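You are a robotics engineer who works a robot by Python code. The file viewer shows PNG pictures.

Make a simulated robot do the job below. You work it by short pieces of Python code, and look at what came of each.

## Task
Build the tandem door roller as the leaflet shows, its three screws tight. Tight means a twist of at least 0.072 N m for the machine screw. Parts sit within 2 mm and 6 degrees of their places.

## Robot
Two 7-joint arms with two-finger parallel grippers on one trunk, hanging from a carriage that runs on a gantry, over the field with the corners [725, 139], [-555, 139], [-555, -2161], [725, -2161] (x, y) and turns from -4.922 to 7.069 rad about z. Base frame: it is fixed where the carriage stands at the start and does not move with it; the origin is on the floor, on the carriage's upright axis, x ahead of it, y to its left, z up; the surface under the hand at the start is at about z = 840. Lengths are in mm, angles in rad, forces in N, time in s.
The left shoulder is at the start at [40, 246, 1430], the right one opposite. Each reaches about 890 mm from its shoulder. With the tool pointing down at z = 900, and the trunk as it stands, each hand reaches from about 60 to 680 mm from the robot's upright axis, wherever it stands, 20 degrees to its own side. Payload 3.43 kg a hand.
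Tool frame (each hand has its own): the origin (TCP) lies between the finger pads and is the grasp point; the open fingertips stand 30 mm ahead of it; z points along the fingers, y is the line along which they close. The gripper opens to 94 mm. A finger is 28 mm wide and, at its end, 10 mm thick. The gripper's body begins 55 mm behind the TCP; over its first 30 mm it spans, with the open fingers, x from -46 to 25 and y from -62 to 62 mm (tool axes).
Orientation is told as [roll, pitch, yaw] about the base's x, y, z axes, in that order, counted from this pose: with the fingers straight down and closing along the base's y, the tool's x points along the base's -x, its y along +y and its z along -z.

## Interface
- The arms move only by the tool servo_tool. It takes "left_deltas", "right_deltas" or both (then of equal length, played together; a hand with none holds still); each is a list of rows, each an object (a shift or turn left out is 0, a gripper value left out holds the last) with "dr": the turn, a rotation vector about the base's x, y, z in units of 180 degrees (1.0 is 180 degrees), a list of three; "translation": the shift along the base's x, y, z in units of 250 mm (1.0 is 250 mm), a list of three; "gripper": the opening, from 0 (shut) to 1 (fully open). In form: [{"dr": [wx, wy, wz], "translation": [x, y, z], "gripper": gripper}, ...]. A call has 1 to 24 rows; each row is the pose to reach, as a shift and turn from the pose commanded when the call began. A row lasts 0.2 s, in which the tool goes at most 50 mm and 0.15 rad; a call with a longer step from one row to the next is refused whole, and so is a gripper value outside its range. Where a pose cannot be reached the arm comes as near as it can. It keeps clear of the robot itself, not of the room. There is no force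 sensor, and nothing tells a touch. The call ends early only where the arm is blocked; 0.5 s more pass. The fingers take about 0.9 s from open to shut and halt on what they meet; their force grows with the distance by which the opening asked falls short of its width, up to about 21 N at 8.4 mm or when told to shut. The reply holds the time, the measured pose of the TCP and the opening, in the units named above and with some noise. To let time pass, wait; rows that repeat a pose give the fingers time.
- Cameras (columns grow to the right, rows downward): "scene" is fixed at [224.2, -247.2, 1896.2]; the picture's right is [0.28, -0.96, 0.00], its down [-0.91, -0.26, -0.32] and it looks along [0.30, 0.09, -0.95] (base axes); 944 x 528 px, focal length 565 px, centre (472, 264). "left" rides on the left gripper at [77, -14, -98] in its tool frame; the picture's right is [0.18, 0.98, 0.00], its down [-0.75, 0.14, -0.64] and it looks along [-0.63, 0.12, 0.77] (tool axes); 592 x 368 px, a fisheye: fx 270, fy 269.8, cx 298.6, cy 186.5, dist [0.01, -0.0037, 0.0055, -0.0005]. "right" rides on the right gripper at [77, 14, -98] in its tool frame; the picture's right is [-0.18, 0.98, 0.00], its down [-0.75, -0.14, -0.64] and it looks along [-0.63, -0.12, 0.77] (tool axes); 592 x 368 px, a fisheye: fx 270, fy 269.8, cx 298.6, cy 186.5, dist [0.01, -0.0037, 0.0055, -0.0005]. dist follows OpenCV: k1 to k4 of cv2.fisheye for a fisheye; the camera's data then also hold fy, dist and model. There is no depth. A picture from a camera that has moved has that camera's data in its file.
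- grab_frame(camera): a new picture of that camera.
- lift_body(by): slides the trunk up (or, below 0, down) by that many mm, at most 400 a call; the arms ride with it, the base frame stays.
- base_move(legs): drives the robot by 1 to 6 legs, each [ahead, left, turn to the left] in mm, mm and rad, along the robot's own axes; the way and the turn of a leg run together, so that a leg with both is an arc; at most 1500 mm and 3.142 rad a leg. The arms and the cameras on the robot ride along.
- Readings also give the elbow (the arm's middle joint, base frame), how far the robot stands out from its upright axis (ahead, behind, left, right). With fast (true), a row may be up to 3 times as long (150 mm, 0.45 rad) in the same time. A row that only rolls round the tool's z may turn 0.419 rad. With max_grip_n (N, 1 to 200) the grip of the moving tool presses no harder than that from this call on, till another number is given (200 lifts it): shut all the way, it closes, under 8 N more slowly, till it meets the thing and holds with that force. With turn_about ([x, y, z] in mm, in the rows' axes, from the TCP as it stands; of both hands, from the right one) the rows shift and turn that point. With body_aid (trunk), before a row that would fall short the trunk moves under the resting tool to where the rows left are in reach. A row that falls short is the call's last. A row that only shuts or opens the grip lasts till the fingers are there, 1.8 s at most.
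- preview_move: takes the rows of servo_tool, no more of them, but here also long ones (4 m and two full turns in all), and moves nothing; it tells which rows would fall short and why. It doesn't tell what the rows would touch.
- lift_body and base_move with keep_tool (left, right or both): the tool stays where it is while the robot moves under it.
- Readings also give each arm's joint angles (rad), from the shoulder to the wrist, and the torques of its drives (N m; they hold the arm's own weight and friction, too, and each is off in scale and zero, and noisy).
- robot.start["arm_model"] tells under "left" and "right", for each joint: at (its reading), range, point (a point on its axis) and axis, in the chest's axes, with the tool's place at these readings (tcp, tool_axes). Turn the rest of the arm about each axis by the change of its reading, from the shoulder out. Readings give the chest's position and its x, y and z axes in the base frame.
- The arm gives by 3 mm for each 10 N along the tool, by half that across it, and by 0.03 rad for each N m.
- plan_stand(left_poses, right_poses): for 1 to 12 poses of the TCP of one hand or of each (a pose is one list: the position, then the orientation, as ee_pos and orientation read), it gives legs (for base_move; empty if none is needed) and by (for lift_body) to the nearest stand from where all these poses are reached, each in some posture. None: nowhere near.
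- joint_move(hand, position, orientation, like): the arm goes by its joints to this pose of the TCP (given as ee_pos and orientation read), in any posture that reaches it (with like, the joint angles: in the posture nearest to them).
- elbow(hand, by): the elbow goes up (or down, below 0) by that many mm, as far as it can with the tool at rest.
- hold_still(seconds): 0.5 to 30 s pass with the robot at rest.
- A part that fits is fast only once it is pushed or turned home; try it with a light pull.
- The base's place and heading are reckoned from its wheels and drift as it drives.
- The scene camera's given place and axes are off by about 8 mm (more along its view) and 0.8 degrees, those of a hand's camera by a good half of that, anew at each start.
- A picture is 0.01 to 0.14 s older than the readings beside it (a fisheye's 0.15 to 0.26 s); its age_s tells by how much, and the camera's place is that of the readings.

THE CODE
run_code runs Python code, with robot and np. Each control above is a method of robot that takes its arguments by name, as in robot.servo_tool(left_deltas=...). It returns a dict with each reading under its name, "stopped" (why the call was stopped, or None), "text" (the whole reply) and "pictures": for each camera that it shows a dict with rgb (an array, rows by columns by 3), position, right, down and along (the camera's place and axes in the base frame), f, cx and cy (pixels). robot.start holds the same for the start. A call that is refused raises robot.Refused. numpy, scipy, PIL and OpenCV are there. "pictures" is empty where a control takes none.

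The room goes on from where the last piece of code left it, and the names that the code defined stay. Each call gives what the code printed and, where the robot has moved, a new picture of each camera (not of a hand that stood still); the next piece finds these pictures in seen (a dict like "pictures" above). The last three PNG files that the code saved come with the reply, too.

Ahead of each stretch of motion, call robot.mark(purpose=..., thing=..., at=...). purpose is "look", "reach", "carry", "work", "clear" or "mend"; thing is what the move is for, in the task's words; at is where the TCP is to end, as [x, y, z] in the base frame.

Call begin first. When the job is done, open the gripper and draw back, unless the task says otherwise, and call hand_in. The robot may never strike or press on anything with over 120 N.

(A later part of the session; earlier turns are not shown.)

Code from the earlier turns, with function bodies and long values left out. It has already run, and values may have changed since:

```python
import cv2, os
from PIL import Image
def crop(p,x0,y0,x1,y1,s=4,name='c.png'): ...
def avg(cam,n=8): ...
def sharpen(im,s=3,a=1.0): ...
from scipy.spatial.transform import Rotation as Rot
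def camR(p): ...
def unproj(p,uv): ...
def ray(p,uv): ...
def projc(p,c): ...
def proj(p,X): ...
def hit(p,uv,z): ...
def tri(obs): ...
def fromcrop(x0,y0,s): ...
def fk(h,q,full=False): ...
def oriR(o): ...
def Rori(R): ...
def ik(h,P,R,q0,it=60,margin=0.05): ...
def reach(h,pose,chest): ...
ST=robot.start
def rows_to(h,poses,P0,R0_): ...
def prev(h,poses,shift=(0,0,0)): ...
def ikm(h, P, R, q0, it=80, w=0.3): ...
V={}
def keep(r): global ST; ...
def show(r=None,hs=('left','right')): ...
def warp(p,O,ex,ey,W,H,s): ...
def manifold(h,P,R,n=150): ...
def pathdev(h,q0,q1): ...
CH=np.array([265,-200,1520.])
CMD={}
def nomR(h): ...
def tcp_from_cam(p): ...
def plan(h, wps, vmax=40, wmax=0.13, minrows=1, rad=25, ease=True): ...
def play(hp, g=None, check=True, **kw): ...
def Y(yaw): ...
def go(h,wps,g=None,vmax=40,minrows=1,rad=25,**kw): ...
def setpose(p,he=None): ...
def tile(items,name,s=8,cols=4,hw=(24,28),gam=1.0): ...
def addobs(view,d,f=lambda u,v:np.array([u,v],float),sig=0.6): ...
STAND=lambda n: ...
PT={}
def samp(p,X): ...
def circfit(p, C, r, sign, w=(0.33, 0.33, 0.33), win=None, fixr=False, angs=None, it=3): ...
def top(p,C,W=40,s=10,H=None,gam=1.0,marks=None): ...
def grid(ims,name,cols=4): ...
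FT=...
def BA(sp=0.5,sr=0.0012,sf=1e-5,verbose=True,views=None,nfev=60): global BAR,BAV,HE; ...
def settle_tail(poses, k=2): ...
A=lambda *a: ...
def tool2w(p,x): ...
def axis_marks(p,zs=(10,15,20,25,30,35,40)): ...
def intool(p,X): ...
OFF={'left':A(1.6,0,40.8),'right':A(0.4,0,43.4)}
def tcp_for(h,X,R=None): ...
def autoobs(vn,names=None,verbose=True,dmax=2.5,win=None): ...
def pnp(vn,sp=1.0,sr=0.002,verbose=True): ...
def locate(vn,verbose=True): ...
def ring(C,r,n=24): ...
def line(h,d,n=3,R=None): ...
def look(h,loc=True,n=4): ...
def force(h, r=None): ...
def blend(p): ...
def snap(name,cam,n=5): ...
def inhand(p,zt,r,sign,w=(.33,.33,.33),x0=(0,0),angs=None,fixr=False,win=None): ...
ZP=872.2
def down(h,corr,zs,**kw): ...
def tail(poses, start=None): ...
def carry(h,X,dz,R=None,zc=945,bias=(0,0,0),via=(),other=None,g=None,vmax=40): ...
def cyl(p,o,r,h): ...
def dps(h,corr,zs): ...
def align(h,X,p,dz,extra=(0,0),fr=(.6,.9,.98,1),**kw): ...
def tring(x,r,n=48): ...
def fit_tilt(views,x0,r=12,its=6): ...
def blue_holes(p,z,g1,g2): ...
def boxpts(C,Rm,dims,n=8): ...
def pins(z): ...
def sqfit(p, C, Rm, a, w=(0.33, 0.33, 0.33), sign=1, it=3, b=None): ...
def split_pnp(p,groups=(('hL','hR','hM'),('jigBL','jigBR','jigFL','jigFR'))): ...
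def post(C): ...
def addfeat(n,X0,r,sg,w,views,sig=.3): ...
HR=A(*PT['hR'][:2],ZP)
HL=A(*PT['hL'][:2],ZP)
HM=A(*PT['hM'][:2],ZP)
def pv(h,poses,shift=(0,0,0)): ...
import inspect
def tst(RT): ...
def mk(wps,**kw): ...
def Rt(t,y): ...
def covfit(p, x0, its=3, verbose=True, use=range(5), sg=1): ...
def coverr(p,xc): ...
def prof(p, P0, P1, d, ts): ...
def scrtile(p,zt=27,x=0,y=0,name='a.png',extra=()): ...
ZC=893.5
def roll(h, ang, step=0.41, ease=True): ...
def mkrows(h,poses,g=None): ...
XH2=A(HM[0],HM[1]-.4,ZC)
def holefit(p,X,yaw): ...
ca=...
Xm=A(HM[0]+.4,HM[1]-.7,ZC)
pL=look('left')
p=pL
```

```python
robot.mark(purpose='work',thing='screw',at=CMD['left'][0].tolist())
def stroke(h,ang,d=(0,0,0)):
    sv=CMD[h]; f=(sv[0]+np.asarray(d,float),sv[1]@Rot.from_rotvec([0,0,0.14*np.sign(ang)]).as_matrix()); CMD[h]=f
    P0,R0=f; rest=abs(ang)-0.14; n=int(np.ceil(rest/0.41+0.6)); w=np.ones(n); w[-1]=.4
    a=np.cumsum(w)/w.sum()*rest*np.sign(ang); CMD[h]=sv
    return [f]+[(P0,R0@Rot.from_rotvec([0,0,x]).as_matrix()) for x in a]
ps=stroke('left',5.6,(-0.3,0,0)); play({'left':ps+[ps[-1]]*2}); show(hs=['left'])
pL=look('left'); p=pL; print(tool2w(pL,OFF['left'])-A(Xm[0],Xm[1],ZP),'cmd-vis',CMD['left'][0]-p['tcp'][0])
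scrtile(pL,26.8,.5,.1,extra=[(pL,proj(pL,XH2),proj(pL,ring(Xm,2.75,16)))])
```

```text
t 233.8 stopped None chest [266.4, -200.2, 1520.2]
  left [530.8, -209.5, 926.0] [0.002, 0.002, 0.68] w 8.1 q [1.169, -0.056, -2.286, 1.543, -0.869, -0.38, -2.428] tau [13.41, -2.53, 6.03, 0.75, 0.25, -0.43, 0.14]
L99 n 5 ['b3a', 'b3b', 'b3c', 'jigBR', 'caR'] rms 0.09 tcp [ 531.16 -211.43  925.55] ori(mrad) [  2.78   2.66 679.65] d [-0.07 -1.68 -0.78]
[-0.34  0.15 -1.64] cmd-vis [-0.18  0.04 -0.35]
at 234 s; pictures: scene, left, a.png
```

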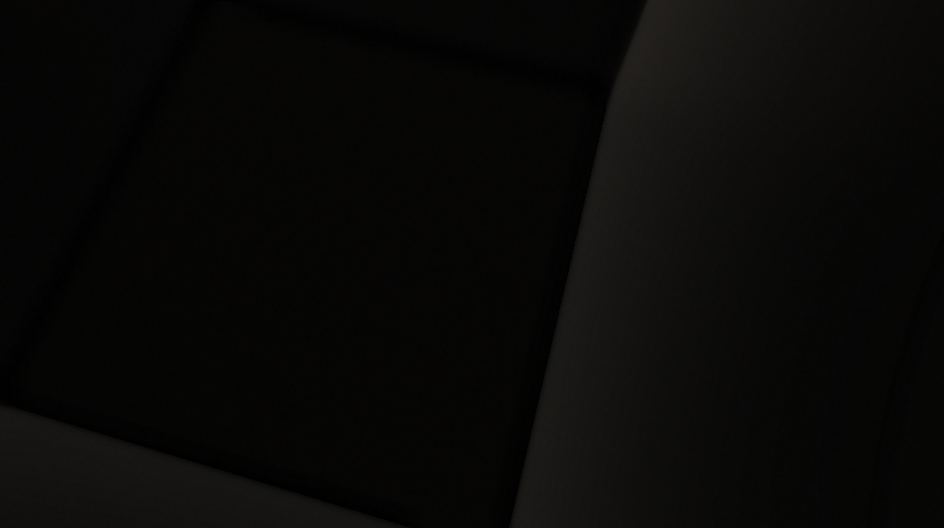

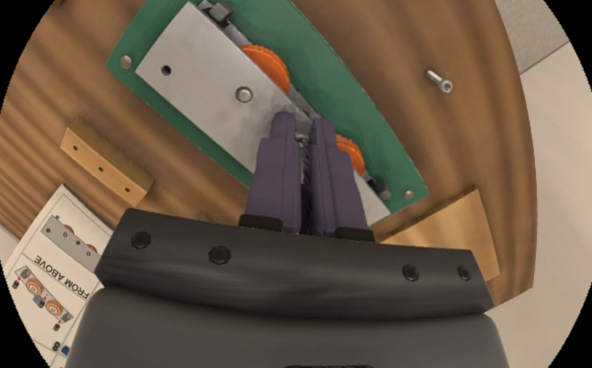

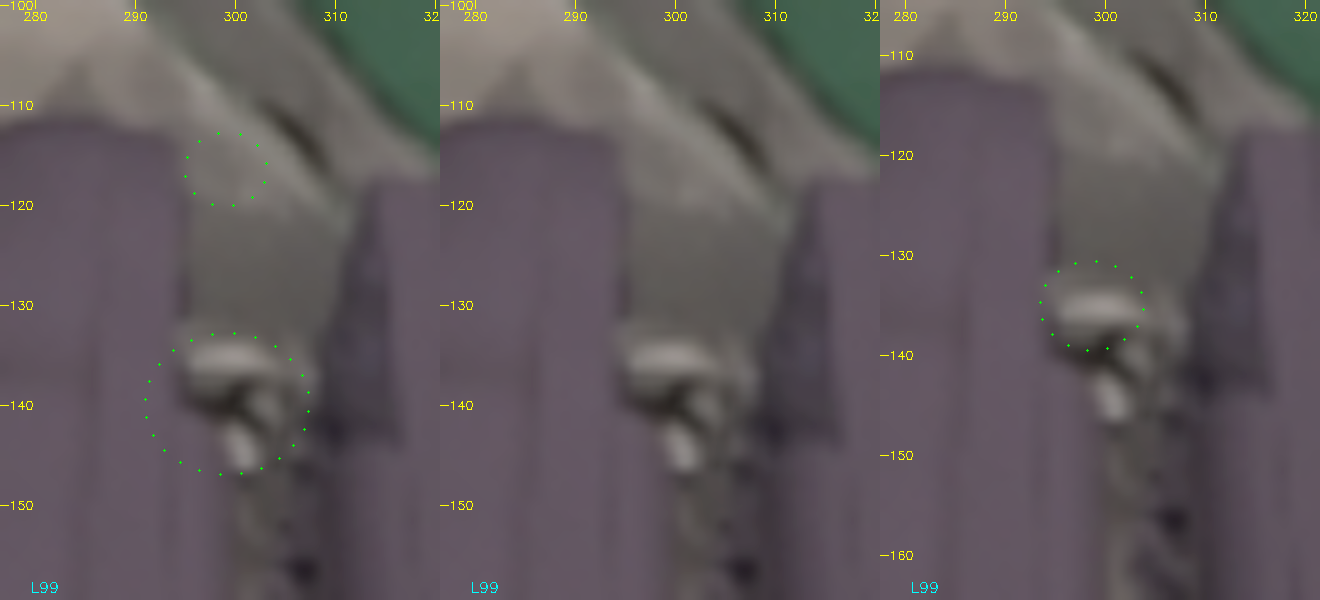

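```python
robot.mark(purpose='clear',thing='screw',at=(CMD['left'][0]+A(0,0,20)).tolist())
P0,R_=CMD['left']
play({'left':[(P0+A(0,0,z),R_) for z in (.3,.5,.5)]},{'left':16}); show(hs=['left'])
pL=look('left'); print(pL['tcp'][0]); scrtile(pL,name='b.png')
DT,DJ,DE=A(425,-355,845),A(460,-452,851),A(495,-548,853)
good=[]
for vn,q in V.items():
    try:
        u=proj(q,np.array([DT,DJ,DE]))
    except Exception: continue
    ins=(u[:,0]>5)&(u[:,0]<q['rgb'].shape[1]-5)&(u[:,1]>3)&(u[:,1]<(215 if q['rgb'].shape[1]<700 else 520))
    if ins.sum()>=2: good.append(vn); print(vn,ins,np.round(u).tolist(),np.round(np.linalg.norm(q['position']-DJ)))
```

```text
t 235.1 stopped None chest [266.5, -200.1, 1520.2]
  left [531.2, -210.6, 926.3] [0.002, 0.005, 0.681] w 16.3 q [1.171, -0.056, -2.285, 1.546, -0.871, -0.38, -2.424] tau [13.24, -2.34, 5.72, 1.38, 0.27, -0.23, 0.1]
L100 n 6 ['b3a', 'b3b', 'b3c', 'jigBR', 'scr1', 'caR'] rms 0.06 tcp [ 531.12 -211.3   926.2 ] ori(mrad) [  2.33   4.69 681.82] d [-0.33 -0.98 -0.79]
[ 531.12 -211.3   926.2 ]
R1 [ True  True  True] [[315.0, 76.0], [261.0, 107.0], [216.0, 136.0]] 461.0
S1 [ True  True  True] [[557.0, 358.0], [613.0, 353.0], [668.0, 348.0]] 1087.0
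R9 [False  True  True] [[248.0, -63.0], [134.0, 27.0], [73.0, 103.0]] 228.0
R10 [ True  True  True] [[109.0, 20.0], [48.0, 105.0], [22.0, 159.0]] 280.0
R11 [ True  True  True] [[107.0, 22.0], [47.0, 108.0], [22.0, 161.0]] 280.0
R12 [ True  True  True] [[103.0, 23.0], [43.0, 110.0], [19.0, 164.0]] 276.0
R13 [ True  True  True] [[105.0, 23.0], [45.0, 110.0], [20.0, 163.0]] 277.0
R14 [ True  True  True] [[106.0, 23.0], [46.0, 109.0], [21.0, 162.0]] 278.0
R17 [ True  True  True] [[343.0, 30.0], [223.0, 101.0], [144.0, 160.0]] 214.0
R18 [ True  True  True] [[343.0, 30.0], [222.0, 101.0], [143.0, 160.0]] 213.0
R19 [ True  True  True] [[122.0, 18.0], [60.0, 99.0], [31.0, 152.0]] 289.0
R20 [ True  True  True] [[102.0, 24.0], [42.0, 111.0], [18.0, 165.0]] 276.0
R26 [ True  True False] [[55.0, 3.0], [8.0, 91.0], [-9.0, 147.0]] 306.0
R28 [ True  True False] [[55.0, 3.0], [9.0, 91.0], [-8.0, 147.0]] 307.0
L54 [ True  True  True] [[93.0, 150.0], [40.0, 188.0], [13.0, 209.0]] 317.0
L55 [ True  True False] [[77.0, 165.0], [27.0, 201.0], [3.0, 220.0]] 309.0
R33 [False  True  True] [[114.0, 2.0], [61.0, 111.0], [44.0, 179.0]] 259.0
R34 [ True  True  True] [[111.0, 5.0], [59.0, 114.0], [43.0, 181.0]] 258.0
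R35 [ True  True  True] [[111.0, 4.0], [59.0, 114.0], [43.0, 181.0]] 257.0
R36 [ True  True  True] [[111.0, 4.0], [59.0, 114.0], [43.0, 182.0]] 257.0
R37 [ True  True  True] [[110.0, 5.0], [58.0, 115.0], [42.0, 182.0]] 256.0
R48 [ True  True False] [[353.0, 159.0], [345.0, 69.0], [326.0, -45.0]] 249.0
at 235 s; pictures: scene, left, b.png
```

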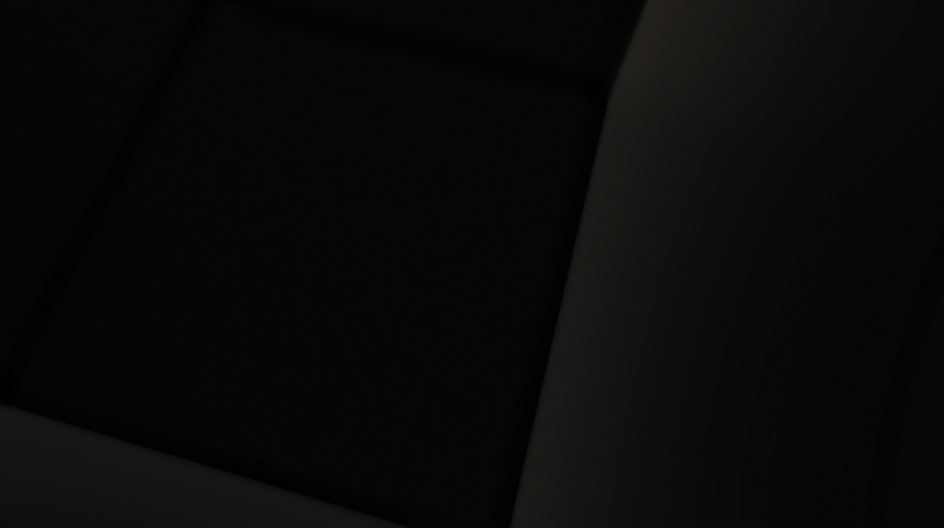

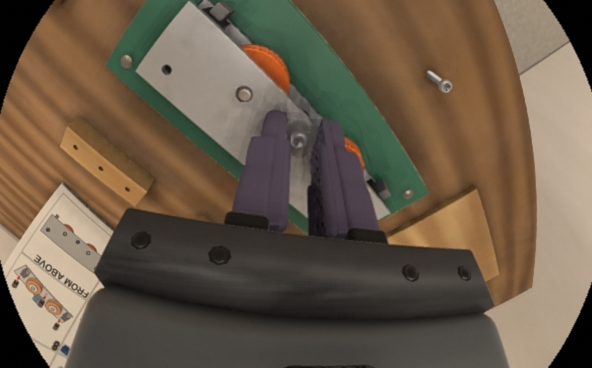

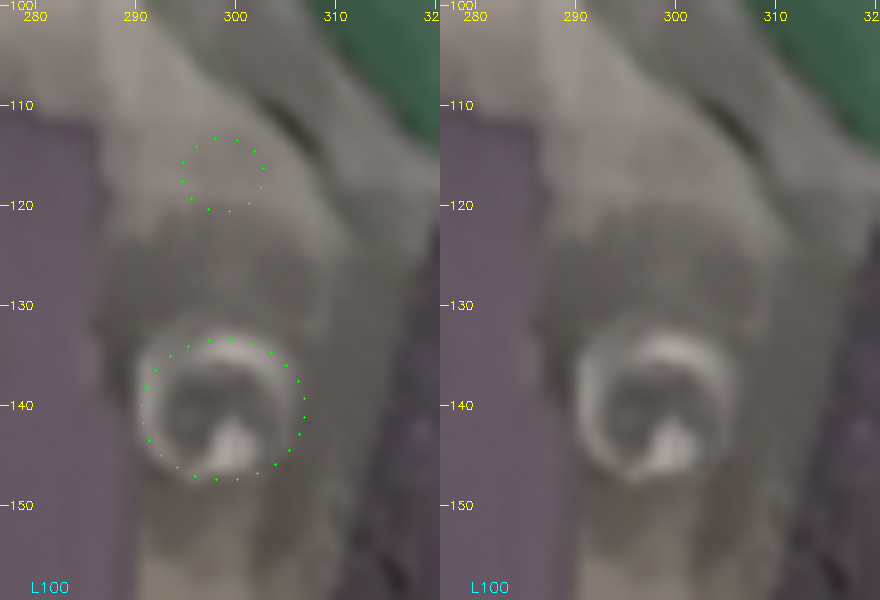

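```python
ims=[top(V[vn],A(460,-455,z),W=240,H=120,s=5.5,gam=.7) for vn,z in (('R17',852),('R48',852))]
grid(ims,'a.png',1)
crop(V['R17'],120,10,370,190,5,'b.png')
```

```text
at 235 s; pictures: a.png, b.png
```

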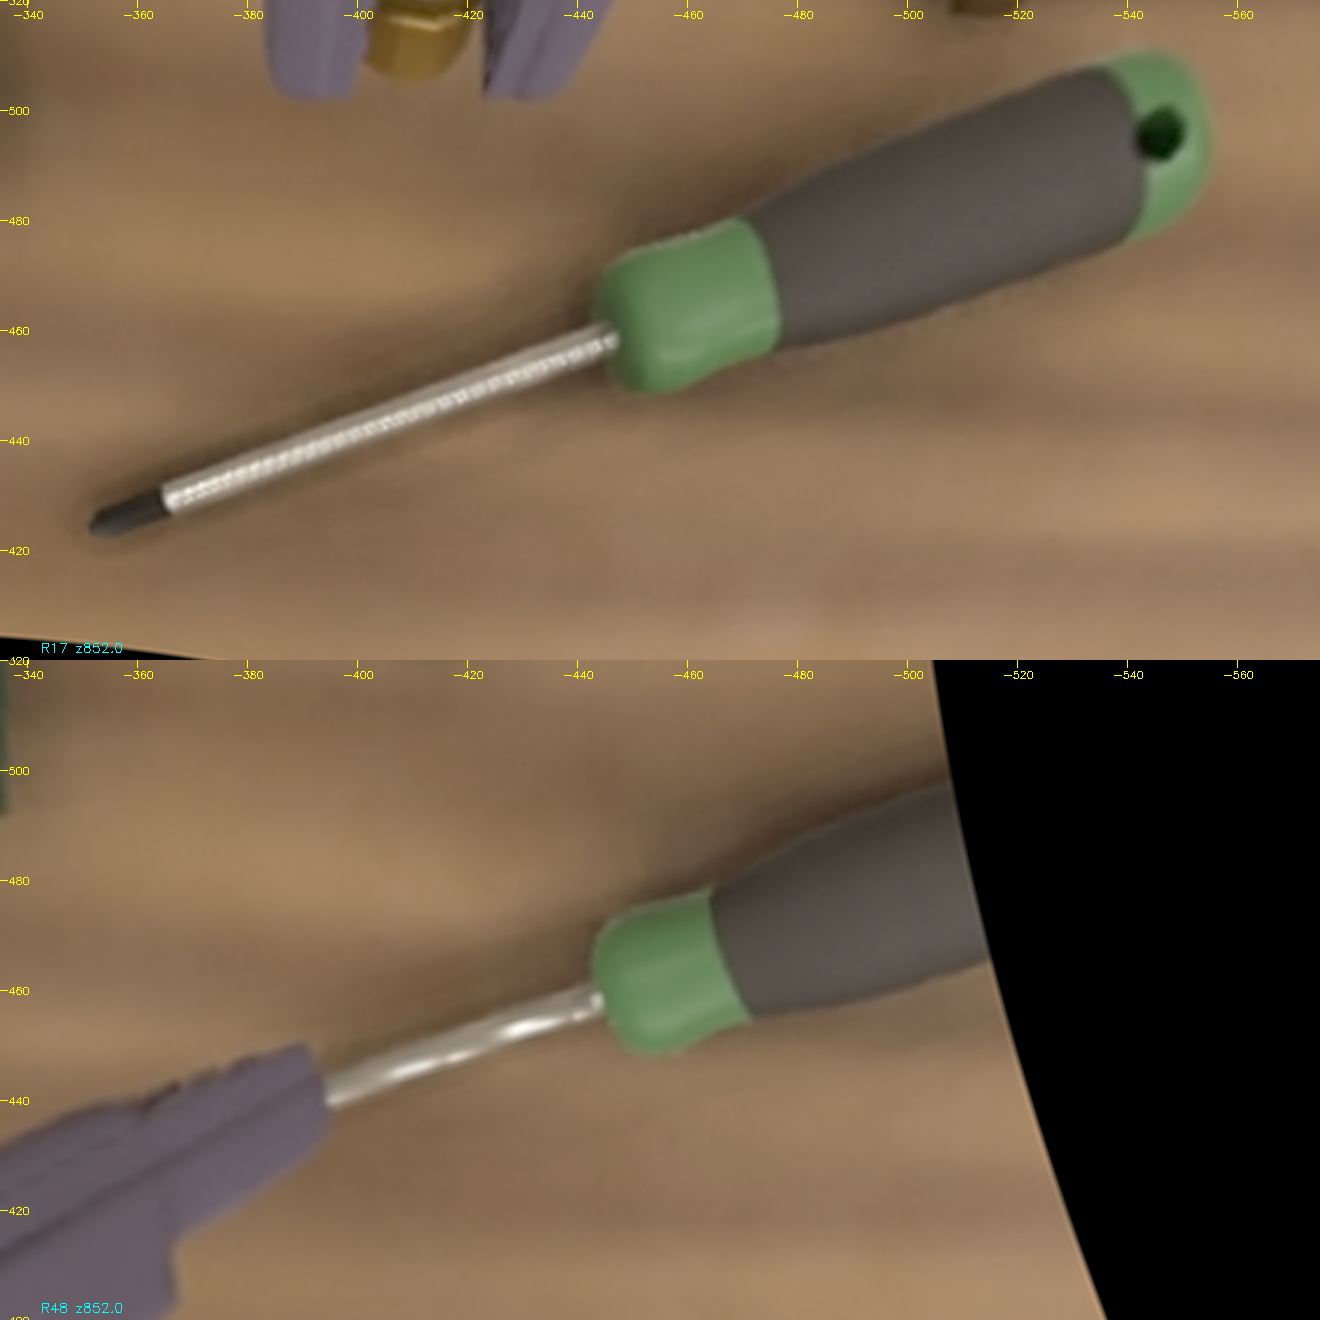

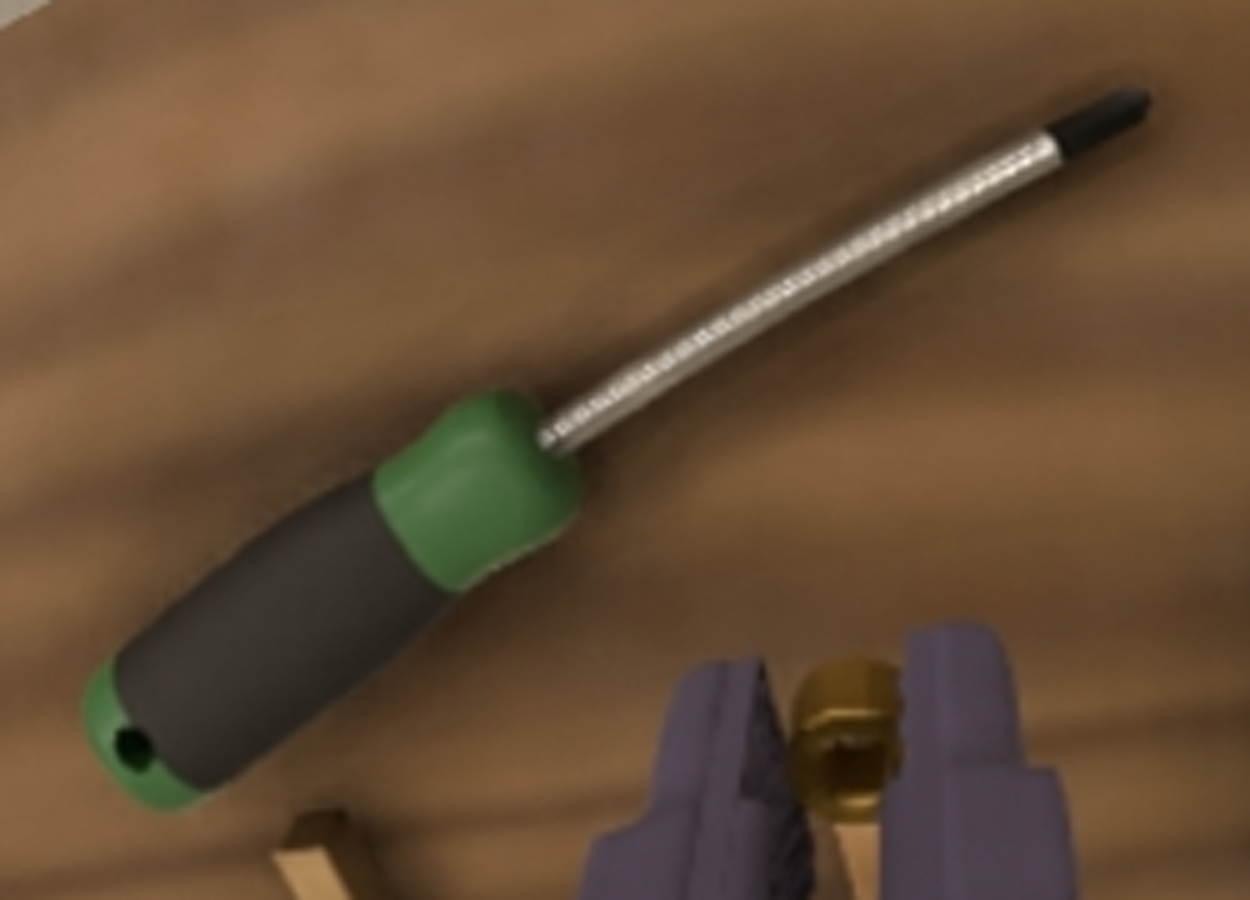

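```python
DT,DJ,DE=A(424,-351,849),A(459,-446,852),A(496,-550,853.5)
dh=(DT-DE); dh[2]=0; dh/=np.linalg.norm(dh); psi=np.arctan2(dh[1],dh[0]); print(psi,dh)
GP=DJ-dh*18; print(GP)
P0,R_=CMD['left']
def Ry(y): return Y(y)
# left: cross reach to the driver
for lean in (0,.2,.35):
    Rg=Y(psi)@Rot.from_rotvec([0,lean,0]).as_matrix()
    print(lean,Rg[:,2],pv('left',[(P0+A(0,0,30),R_),(A(500,-350,960),Y(1.3)),(GP+A(0,0,90),Rg),(GP+A(0,0,19),Rg)])[:300])
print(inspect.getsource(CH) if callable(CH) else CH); print(ST['chest axes'],ST['left_elbow'],ST['right_elbow'])
```

```text
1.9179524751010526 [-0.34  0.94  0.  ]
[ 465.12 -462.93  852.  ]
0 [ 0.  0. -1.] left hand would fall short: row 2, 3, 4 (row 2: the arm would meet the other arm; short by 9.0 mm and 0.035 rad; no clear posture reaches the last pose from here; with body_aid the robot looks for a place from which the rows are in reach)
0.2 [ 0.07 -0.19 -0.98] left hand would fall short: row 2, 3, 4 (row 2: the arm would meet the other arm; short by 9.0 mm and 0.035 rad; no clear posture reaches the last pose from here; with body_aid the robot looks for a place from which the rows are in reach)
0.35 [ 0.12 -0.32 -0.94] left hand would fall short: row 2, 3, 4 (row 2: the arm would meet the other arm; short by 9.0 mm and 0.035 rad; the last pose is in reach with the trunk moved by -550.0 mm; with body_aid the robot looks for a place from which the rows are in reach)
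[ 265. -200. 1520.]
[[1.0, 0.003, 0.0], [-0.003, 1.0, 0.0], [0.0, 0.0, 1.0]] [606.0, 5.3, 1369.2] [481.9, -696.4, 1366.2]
at 235 s; pictures: scene
```

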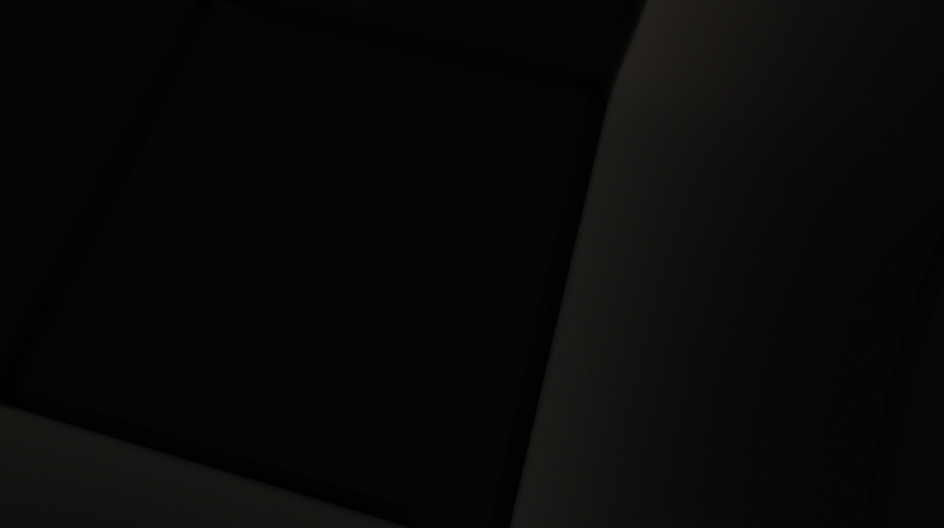

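```python
def best(h,P,R,q0s,ch=None):
    ch=CH if ch is None else ch
    out=[]
    for q0 in q0s:
        q,e,m,el=ikm(h,np.asarray(P)-ch,R,q0)
        if e<5e-3: out.append((m,q,el+ch))
    return sorted(out,key=lambda x:-x[0])
qL=np.array(ST['left_joint angles']); qR=np.array(ST['right_joint angles'])
Pq,Tq=fk('left',qL); print(Pq+CH,ST['left_ee_pos'])
def rep(nm,h,P,R,q0s,ch=None):
    o=best(h,P,R,q0s,ch); print(nm,h,np.round(P), (round(o[0][0],2),np.round(o[0][1],2).tolist(),np.round(o[0][2]).tolist()) if o else None); return o
def seeds(q): 
    return [np.r_[q[:6],x] for x in (-2,0,2)]
for lean in (0,.2,.35):
    Rg=Y(psi)@Rot.from_rotvec([0,lean,0]).as_matrix()
    rep('pick%.2f'%lean,'left',GP+A(0,0,19),Rg,seeds(qL))
rep('pick','right',GP+A(0,0,19),Y(psi),seeds(qR))
for h,q in (('left',qL),('right',qR)):
  for dz in (0,100):
    for Hh in (HL,HM,HR):
        o=rep('drive dz%d'%dz,h,A(Hh[0],Hh[1],1075),Y(0 if h=='right' else -2.5),[np.r_[q[:6],0]],CH+A(0,0,dz))
print(fk('left',qL,True)[2]+CH)
```

```text
[ 529.71 -210.54  926.97] [531.2, -210.6, 926.3]
pick0.00 left [ 465. -463.  871.] None
pick0.20 left [ 465. -463.  871.] None
pick0.35 left [ 465. -463.  871.] (np.float64(0.09), [0.3, -0.31, -1.53, 0.83, -0.24, -0.8, -2.59], [398.0, -88.0, 1221.0])
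pick right [ 465. -463.  871.] (np.float64(0.75), [0.31, 0.93, -1.41, 1.76, -0.62, -0.77, 0.01], [378.0, -700.0, 1305.0])
drive dz0 left [ 555. -137. 1075.] (np.float64(0.38), [1.48, 0.25, -2.12, 2.05, -1.09, -0.33, 0.82], [637.0, 103.0, 1473.0])
drive dz0 left [ 530. -211. 1075.] (np.float64(0.36), [1.47, -0.0, -2.1, 1.95, -1.11, -0.28, 0.98], [640.0, 19.0, 1470.0])
drive dz0 left [ 554. -285. 1075.] (np.float64(0.23), [1.44, -0.17, -2.04, 1.69, -1.15, -0.18, 0.92], [629.0, -39.0, 1463.0])
drive dz100 left [ 555. -137. 1075.] (np.float64(0.39), [1.13, 0.3, -2.02, 1.77, -1.07, -0.52, 0.5], [599.0, 120.0, 1466.0])
drive dz100 left [ 530. -211. 1075.] (np.float64(0.35), [1.11, 0.07, -2.03, 1.66, -1.12, -0.5, 0.66], [604.0, 43.0, 1457.0])
drive dz100 left [ 554. -285. 1075.] (np.float64(0.28), [1.07, -0.12, -1.96, 1.39, -1.17, -0.43, 0.59], [592.0, -23.0, 1450.0])
drive dz0 right [ 555. -137. 1075.] None
drive dz0 right [ 530. -211. 1075.] None
drive dz0 right [ 554. -285. 1075.] None
drive dz100 right [ 555. -137. 1075.] None
drive dz100 right [ 530. -211. 1075.] None
drive dz100 right [ 554. -285. 1075.] (np.float64(0.35), [1.05, 0.41, -1.92, 1.8, -1.12, -0.59, 2.91], [580.0, -553.0, 1450.0])
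[[ 305.    -26.8  1520.  ]
 [ 305.     46.2  1520.  ]
 [ 398.5    40.51 1480.49]
 [ 607.4     3.6  1369.95]
 [ 559.62 -211.37 1189.48]
 [ 530.35 -210.3  1116.96]
 [ 530.17 -210.36 1061.96]]
at 235 s; pictures: none, as the robot has not moved
```

```python
qRp=best('right',GP+A(0,0,19),Y(psi),seeds(qR))[0][1]
SG,SR=18.,80.   # distance behind the joint of giver's and receiver's TCP
GZ=19.          # driver axis at this tool z of the giver
def hand_poses(C,az,pit,rg=0,rr=0):
    d=A(np.cos(az)*np.cos(pit),np.sin(az)*np.cos(pit),-np.sin(pit))
    z=A(0,0,-1)-d*(d@A(0,0,-1)); z/=np.linalg.norm(z); z=Rot.from_rotvec(d*rg).apply(z)
    Rg=np.stack([-d,np.cross(z,-d),z],1)
    xr=Rot.from_rotvec(d*rr).apply(z)   # rr=0: receiver's camera opposite the giver
    Rr=np.stack([xr,np.cross(d,xr),d],1)
    return (C-z*GZ,Rg),(C-d*(SR-SG),Rr),d
res=[]
for C in (A(520,-280,1020),A(600,-250,1020),A(600,-250,1090),A(480,-250,1020),A(640,-330,1040)):
  for azd in (-150,-120,-90,-60,-30,0,180):
    for pit in (0.6,0.8,1.0):
        g,r,d=hand_poses(C,np.radians(azd),pit)
        og=best('right',g[0],g[1],seeds(qRp))
        if not og: continue
        ol=best('left',r[0],r[1],seeds(qL))
        if not ol: continue
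        res.append((min(og[0][0],ol[0][0]),C,azd,pit,og[0],ol[0]))
res.sort(key=lambda x:-x[0])
for x in res[:25]: print(round(x[0],2),x[1],x[2],x[3],'R',round(x[4][0],2),np.round(x[4][1],2),'L',round(x[5][0],2),np.round(x[5][1],2))
```

```text
0.72 [ 640. -330. 1040.] -90 1.0 R 0.8 [ 0.76  1.   -1.5   1.72 -0.48  0.39 -2.62] L 0.72 [ 1.17  0.32 -1.74  1.73 -0.75 -0.26  1.19]
0.7 [ 640. -330. 1040.] -90 0.8 R 0.7 [ 0.82  0.99 -1.49  1.81 -0.61  0.15 -2.56] L 0.77 [ 0.97  0.46 -1.6   1.74 -0.62 -0.2   0.93]
0.64 [ 640. -330. 1040.] -90 0.6 R 0.64 [ 0.93  0.95 -1.55  1.88 -0.74 -0.05 -2.44] L 0.81 [ 0.83  0.53 -1.54  1.7  -0.46 -0.03  0.75]
0.61 [ 600. -250. 1020.] -90 0.8 R 0.65 [ 0.72  0.85 -1.49  1.86 -0.55 -0.05 -2.53] L 0.61 [ 0.86  0.7  -1.59  1.91 -0.57 -0.2   0.8 ]
0.6 [ 600. -250. 1020.] -90 0.6 R 0.6 [ 0.83  0.79 -1.55  1.91 -0.7  -0.26 -2.38] L 0.68 [ 0.74  0.76 -1.55  1.84 -0.41  0.02  0.64]
0.6 [ 640. -330. 1040.] -60 0.6 R 0.64 [ 1.27  0.75 -1.92  1.68 -0.83  0.29 -2.76] L 0.6 [ 0.65  0.55 -1.64  1.92  0.06 -0.57  0.79]
0.59 [ 600. -250. 1020.] -90 1.0 R 0.74 [ 0.66  0.87 -1.51  1.78 -0.41  0.19 -2.61] L 0.59 [ 1.03  0.58 -1.68  1.93 -0.74 -0.34  1.04]
0.58 [ 640. -330. 1040.] -60 0.8 R 0.62 [ 1.25  0.74 -1.95  1.56 -0.74  0.54 -2.84] L 0.58 [ 0.71  0.47 -1.52  1.93 -0.35 -0.76  1.06]
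0.56 [ 640. -330. 1040.] -120 1.0 R 0.56 [ 0.6   1.1  -1.6   1.95  0.07 -0.04 -2.38] L 0.57 [ 1.3   0.17 -1.83  1.45 -0.84  0.19  0.75]
0.55 [ 640. -330. 1040.] -60 1.0 R 0.55 [ 1.22  0.71 -2.01  1.42 -0.64  0.81 -2.87] L 0.65 [ 0.97  0.32 -1.61  1.86 -0.79 -0.76  1.59]
0.55 [ 600. -250. 1020.] -120 1.0 R 0.55 [ 0.52  0.92 -1.64  1.96  0.17 -0.21 -2.47] L 0.64 [ 1.24  0.41 -1.85  1.7  -0.82  0.09  0.69]
0.52 [ 600. -250. 1020.] -150 1.0 R 0.52 [ 0.14  0.73 -1.47  1.99  0.71 -0.53 -2.72] L 0.52 [ 1.38  0.14 -2.01  1.41 -0.95  0.44  0.26]
0.5 [ 520. -280. 1020.] -30 0.6 R 0.5 [ 1.29  0.52 -2.07  1.81 -0.88  0.21 -2.96] L 0.52 [-0.37  0.34 -1.26  1.99  0.85 -0.41 -0.2 ]
0.49 [ 640. -330. 1040.] -120 0.8 R 0.49 [ 0.47  1.07 -1.3   2.02 -0.28 -0.26 -2.33] L 0.65 [ 1.21  0.24 -1.78  1.38 -0.78  0.35  0.61]
0.48 [ 600. -250. 1020.] -120 0.8 R 0.48 [ 0.42  0.89 -1.38  2.03 -0.16 -0.46 -2.41] L 0.72 [ 1.16  0.48 -1.81  1.61 -0.75  0.29  0.55]
0.48 [ 600. -250. 1020.] -60 0.6 R 0.67 [ 1.16  0.61 -1.85  1.72 -0.8   0.12 -2.65] L 0.48 [ 0.58  0.78 -1.71  2.03  0.19 -0.45  0.67]
0.47 [ 640. -330. 1040.] -120 0.6 R 0.47 [ 0.59  1.01 -1.3   2.05 -0.57 -0.45 -2.14] L 0.67 [ 1.12  0.27 -1.75  1.27 -0.72  0.55  0.5 ]
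0.47 [ 600. -250. 1020.] -120 0.6 R 0.47 [ 0.52  0.82 -1.35  2.05 -0.49 -0.66 -2.18] L 0.77 [ 1.09  0.5  -1.8   1.48 -0.67  0.52  0.44]
0.46 [ 520. -280. 1020.] -90 0.8 R 0.47 [ 0.55  1.02 -1.48  2.05 -0.46 -0.13 -2.63] L 0.46 [ 0.7   0.67 -1.58  2.05 -0.52 -0.42  0.76]
0.46 [ 480. -250. 1020.] -30 0.6 R 0.54 [ 1.22  0.48 -2.03  1.88 -0.89  0.1  -2.88] L 0.46 [-0.46  0.43 -1.28  2.05  0.87 -0.32 -0.2 ]
0.45 [ 600. -250. 1020.] -150 0.8 R 0.45 [ 0.42  0.75 -1.68  2.06  0.6  -0.85 -2.49] L 0.51 [ 1.34  0.11 -2.05  1.22 -0.93  0.72  0.14]
0.45 [ 520. -280. 1020.] -90 1.0 R 0.56 [ 0.51  1.03 -1.51  1.95 -0.32  0.14 -2.72] L 0.45 [ 0.9   0.52 -1.68  2.06 -0.75 -0.57  1.09]
0.45 [ 600. -250. 1020.] -60 1.0 R 0.66 [ 1.09  0.63 -1.9   1.5  -0.61  0.61 -2.79] L 0.45 [ 0.81  0.59 -1.58  2.06 -0.65 -0.82  1.36]
0.44 [ 600. -250. 1090.] -90 0.8 R 0.47 [ 0.8   0.93 -1.43  2.05 -0.66 -0.09 -2.38] L 0.44 [ 1.02  0.74 -1.6   2.07 -0.65 -0.21  0.99]
0.44 [ 600. -250. 1020.] -30 0.6 R 0.44 [ 1.37  0.33 -2.13  1.53 -0.85  0.43 -2.98] L 0.51 [-0.06  0.46 -1.33  2.    0.79 -0.61  0.07]
at 235 s; pictures: none, as the robot has not moved
```

```python
S1=A(442.6,-169.9,866.9); GZ=21.
P0,R_=CMD['left']; RS=Y(0.68+2.7)
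robot.mark(purpose='reach',thing='screw (left hand), screwdriver (right hand)',at=(S1+A(0,0,27)).tolist())
first=[(P0+A(0,0,z),R_) for z in (4,11)]
ps=mk([(P0+A(-6,2,24),Y(.68+.2)),(S1+A(14,-5,76),Y(.68+2.4)),(S1+A(-.7,-.2,27+13),RS)],wmax=.148); print(len(ps))
psR=tail(plan('right',[(GP+A(0,0,GZ+62),Y(psi)),(GP+A(-.6,.4,GZ+36),Y(psi))],vmax=25)); print(len(psR))
play({'left':ps,'right':psR},{'left':[16,16,20],'right':46}); show()
pL=look('left'); p=pL
c=circfit(p,S1,4.0,-1,win=1.5); print(c['C'],c['r'],c['inl'],p['tcp'][0],CMD['left'][0])
tile([(pL,proj(pL,S1),proj(pL,np.r_[ring(S1,4.25,24),ring(S1-A(0,0,28.2),2.5,12)])),(pL,proj(pL,S1))],'a.png',s=10,cols=2,hw=(26,32),gam=.8)
pR=look('right'); grid([top(pR,A(460,-455,852),W=240,H=120,s=5.5,gam=.7,marks=np.linspace(DT,DE,22))],'b.png',1)
```

```text
25
9
t 240.5 stopped None chest [266.4, -200.1, 1520.2]
  left [442.4, -168.6, 907.6] [0.001, 0.004, -2.906] w 20.3 q [0.654, 0.295, -1.808, 1.674, -1.079, -0.92, -0.091] tau [8.65, -1.95, 4.18, 5.38, 0.25, -0.31, 0.08]
  right [464.0, -462.2, 908.6] [-0.004, 0.001, 1.918] w 45.8 q [0.712, 0.965, -1.881, 1.911, -0.616, -0.737, 0.295] tau [8.4, 5.82, 3.1, 4.68, 0.01, 0.1, 0.04]
L101 n 3 ['jigFR', 'scr1', 'caR'] rms 0.10 tcp [ 443.64 -169.18  907.41] ori(mrad) [    0.99     2.63 -2903.89] d [ 1.18 -0.98 -0.54]
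[ 442.64 -169.89  866.9 ] 3.8964029569329734 0.9027777777777778 [ 443.64 -169.18  907.41] [ 441.9 -170.1  906.9]
R49 n 1 ['b3c'] rms 0.04 tcp [ 465.91 -462.81  908.68] ori(mrad) [  -3.82    1.25 1916.86] d [ 0.69 -0.87 -0.24]
at 241 s; pictures: scene, right, left, a.png, b.png
```

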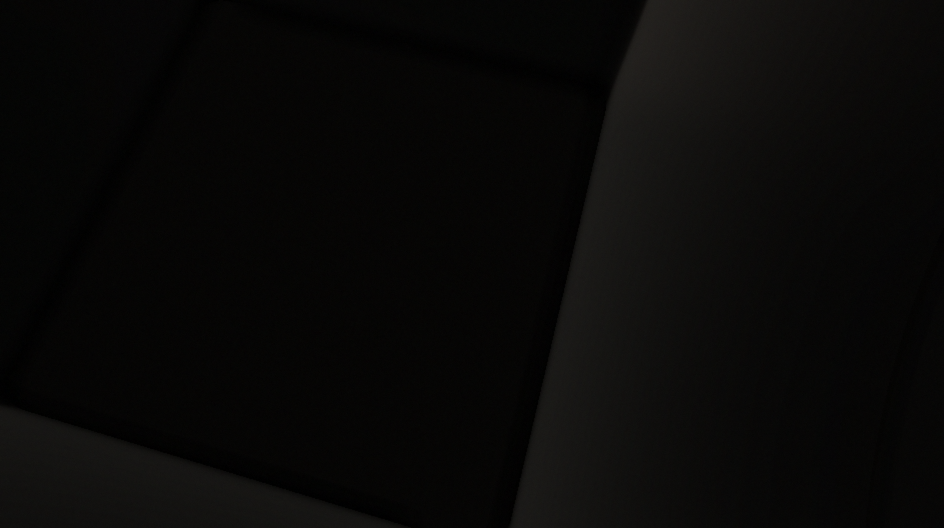

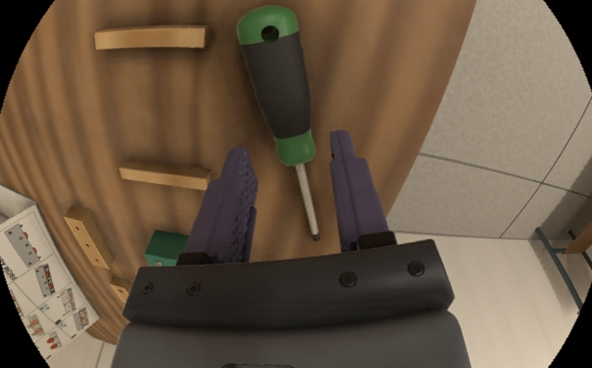

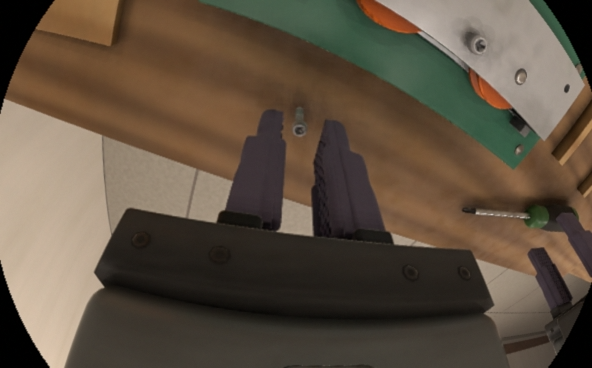

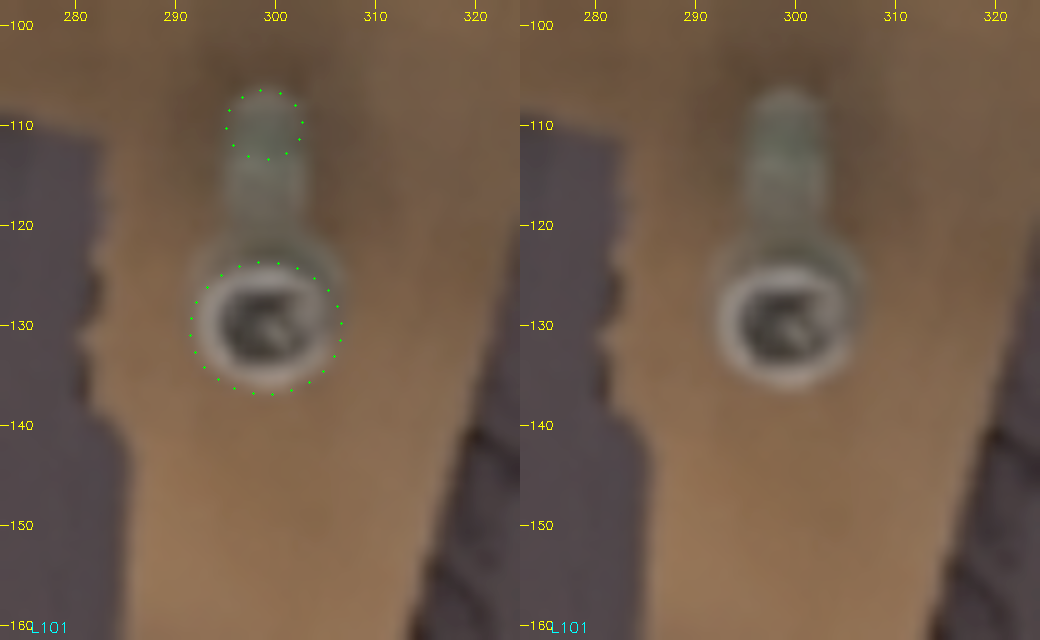

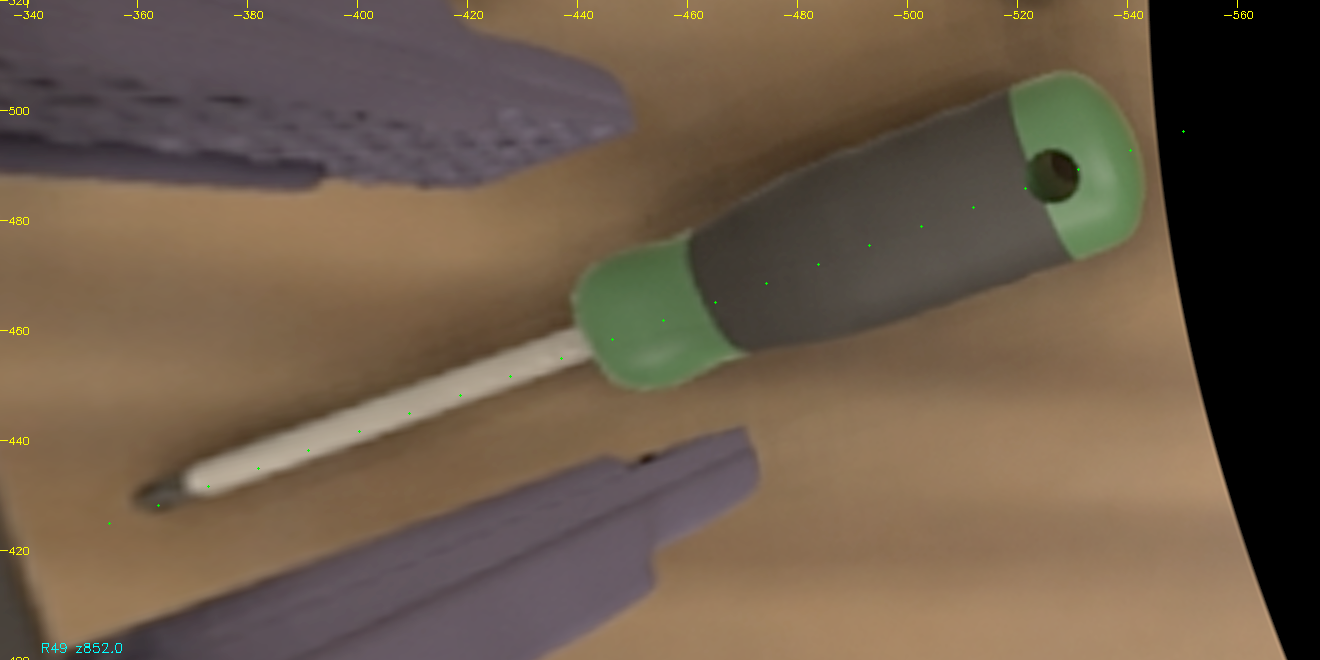

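```python
P0,RS=CMD['left']; d=A(-0.7,-0.5,-13.4)
play({'left':[(P0+d*f,RS) for f in (.35,.7,.92,.99,1,1)]},{'left':[19,17,15,14,13.5,13.5]}); show(hs=['left'])
pL=look('left'); p=pL; print(intool(p,A(442.64,-169.89,866.9)))
scrtile(pL)
FT.pop('scr1',None)
its=[]
for vn in ('R17','R49','L101','R37'):
    its.append((V[vn],proj(V[vn],A(428,-360,846))))
for vn in ('R17','R49','L101','R37'):
    its.append((V[vn],proj(V[vn],DJ)))
tile(its,'b.png',s=8,cols=4,hw=(20,20),gam=.6)
```

```text
t 242.2 stopped None chest [266.4, -200.1, 1520.2]
  left [441.7, -168.9, 893.5] [0.001, -0.002, -2.904] w 13.5 q [0.649, 0.29, -1.827, 1.632, -1.014, -0.899, -0.145] tau [8.63, -2.18, 4.29, 5.39, 0.29, -0.34, 0.08]
L102 n 2 ['scr1', 'caR'] rms 0.08 tcp [ 442.7  -169.46  893.74] ori(mrad) [    0.14    -3.37 -2901.21] d [ 0.52 -0.77 -0.56]
[-0.07  0.4  26.84]
at 242 s; pictures: scene, left, a.png, b.png
```

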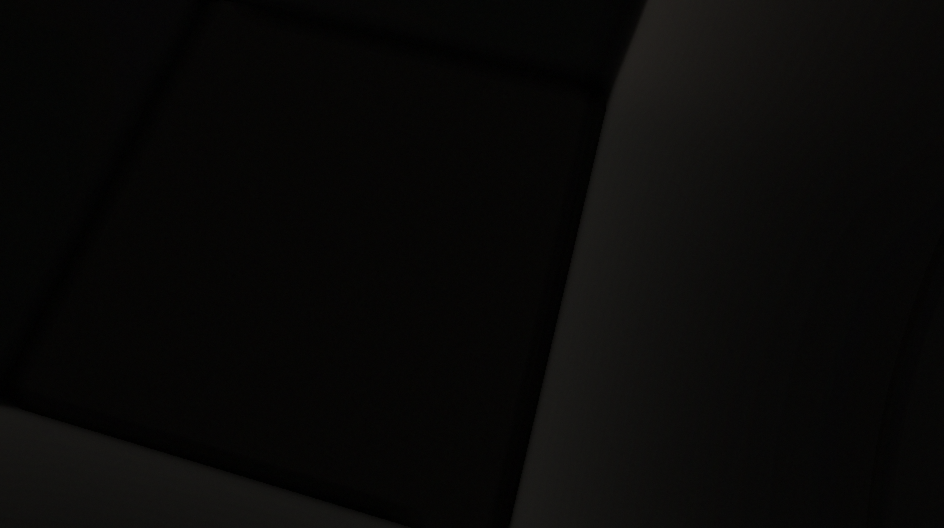

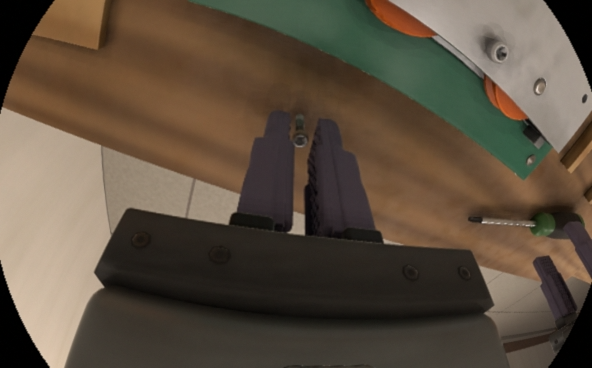

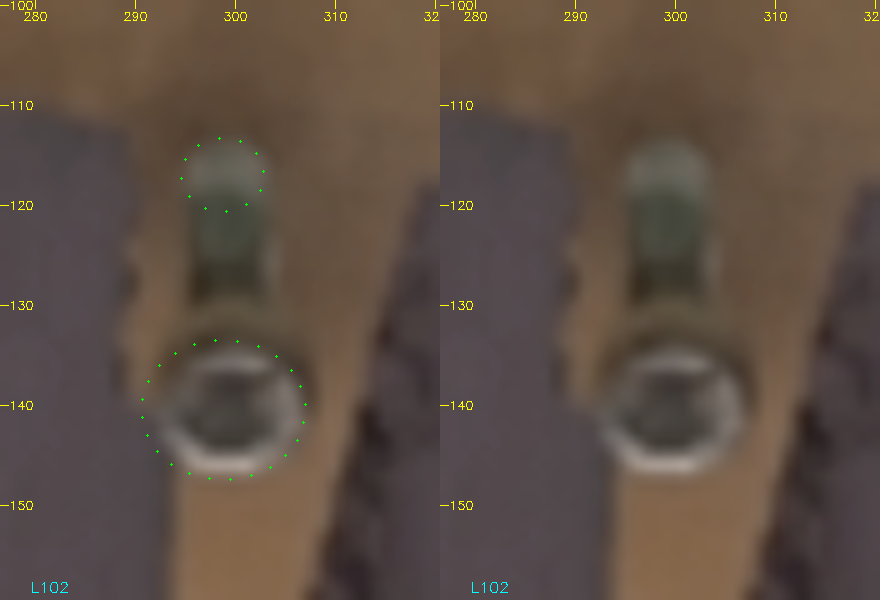

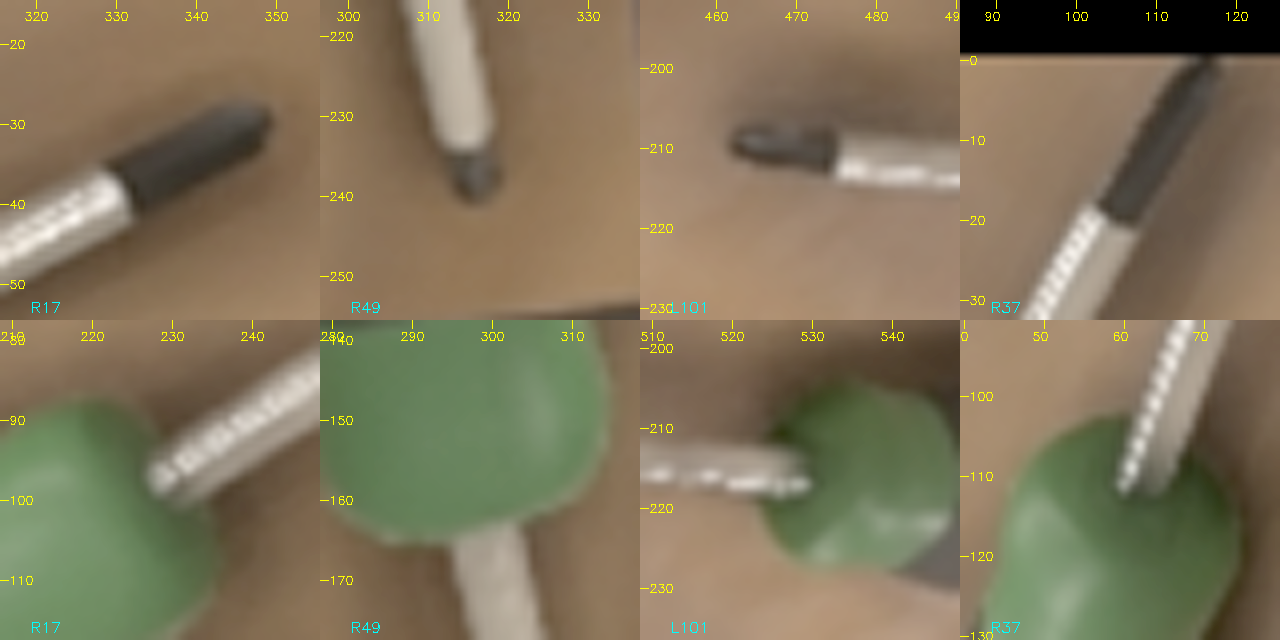

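```python
play({'left':[CMD['left']]*2},{'left':0},max_grip_n=12); show(hs=['left'])
pa=look('left',loc=False); scrtile(pa)
B,e1=tri([(V['R17'],A(330.2,38.4)),(V['R49'],A(314.6,232.3)),(V['L101'],A(474.3,210.7)),(V['R37'],A(105,19.7))]); print(B,e1)
Tt,e2=tri([(V['R17'],A(349.3,29)),(V['R49'],A(316,240.7)),(V['L101'],A(461.6,209.4))]); print(Tt,e2)
J,e3=tri([(V['R17'],A(229.5,98)),(V['L101'],A(528,215.7)),(V['R37'],A(62.4,110.3))]); print(J,e3)
dd=(Tt-J); print(np.linalg.norm(dd),dd/np.linalg.norm(dd),np.arctan2(dd[1],dd[0]),np.linalg.norm(Tt-B))
dd/=np.linalg.norm(dd)
# handle radius profile from R49
p=V['R49']; n=np.cross(dd,p['position']-J); n/=np.linalg.norm(n)
ss=np.arange(-10,112,.25); ts=np.arange(-22,22,.25)
im=samp(p,J-ss[None,:,None]*dd+ts[:,None,None]*n).astype(np.uint8); im=np.ascontiguousarray(cv2.resize(im,None,fx=2.5,fy=2.5))
for s_ in range(0,111,10): u=int((s_+10)*10); cv2.line(im,(u,0),(u,8),(255,255,0),1); cv2.putText(im,str(s_),(u-8,20),0,.4,(255,255,0),1)
for t_ in range(-20,21,5): v=int((t_+22)*10); cv2.line(im,(0,v),(8,v),(255,255,0),1); cv2.putText(im,str(t_),(10,v+4),0,.4,(255,255,0),1)
Image.fromarray(im).save('b.png')
```

```text
t 243.4 stopped None chest [266.4, -200.1, 1520.2]
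  left [441.8, -168.8, 893.5] [0.001, -0.002, -2.904] w 8.4 q [0.649, 0.29, -1.827, 1.632, -1.016, -0.899, -0.145] tau [8.47, -2.28, 4.14, 5.43, 0.27, -0.3, 0.1]
[ 430.7  -364.18  845.1 ] [array([0.8, 0.8]), array([ 0.4, -0.5]), array([0. , 0.1]), array([-0.3, -0.3])]
[ 425.56 -349.55  843.33] [array([0.7, 0.6]), array([ 1.1, -0.1]), array([ 0.4, -0.4])]
[ 459.37 -446.39  849.23] [array([ 0.2, -0.5]), array([ 0.2, -0.3]), array([-0.4,  0.1])]
102.73460243473104 [-0.33  0.94 -0.06] 1.9067140022692382 15.60163393134115
at 243 s; pictures: scene, left, a.png, b.png
```

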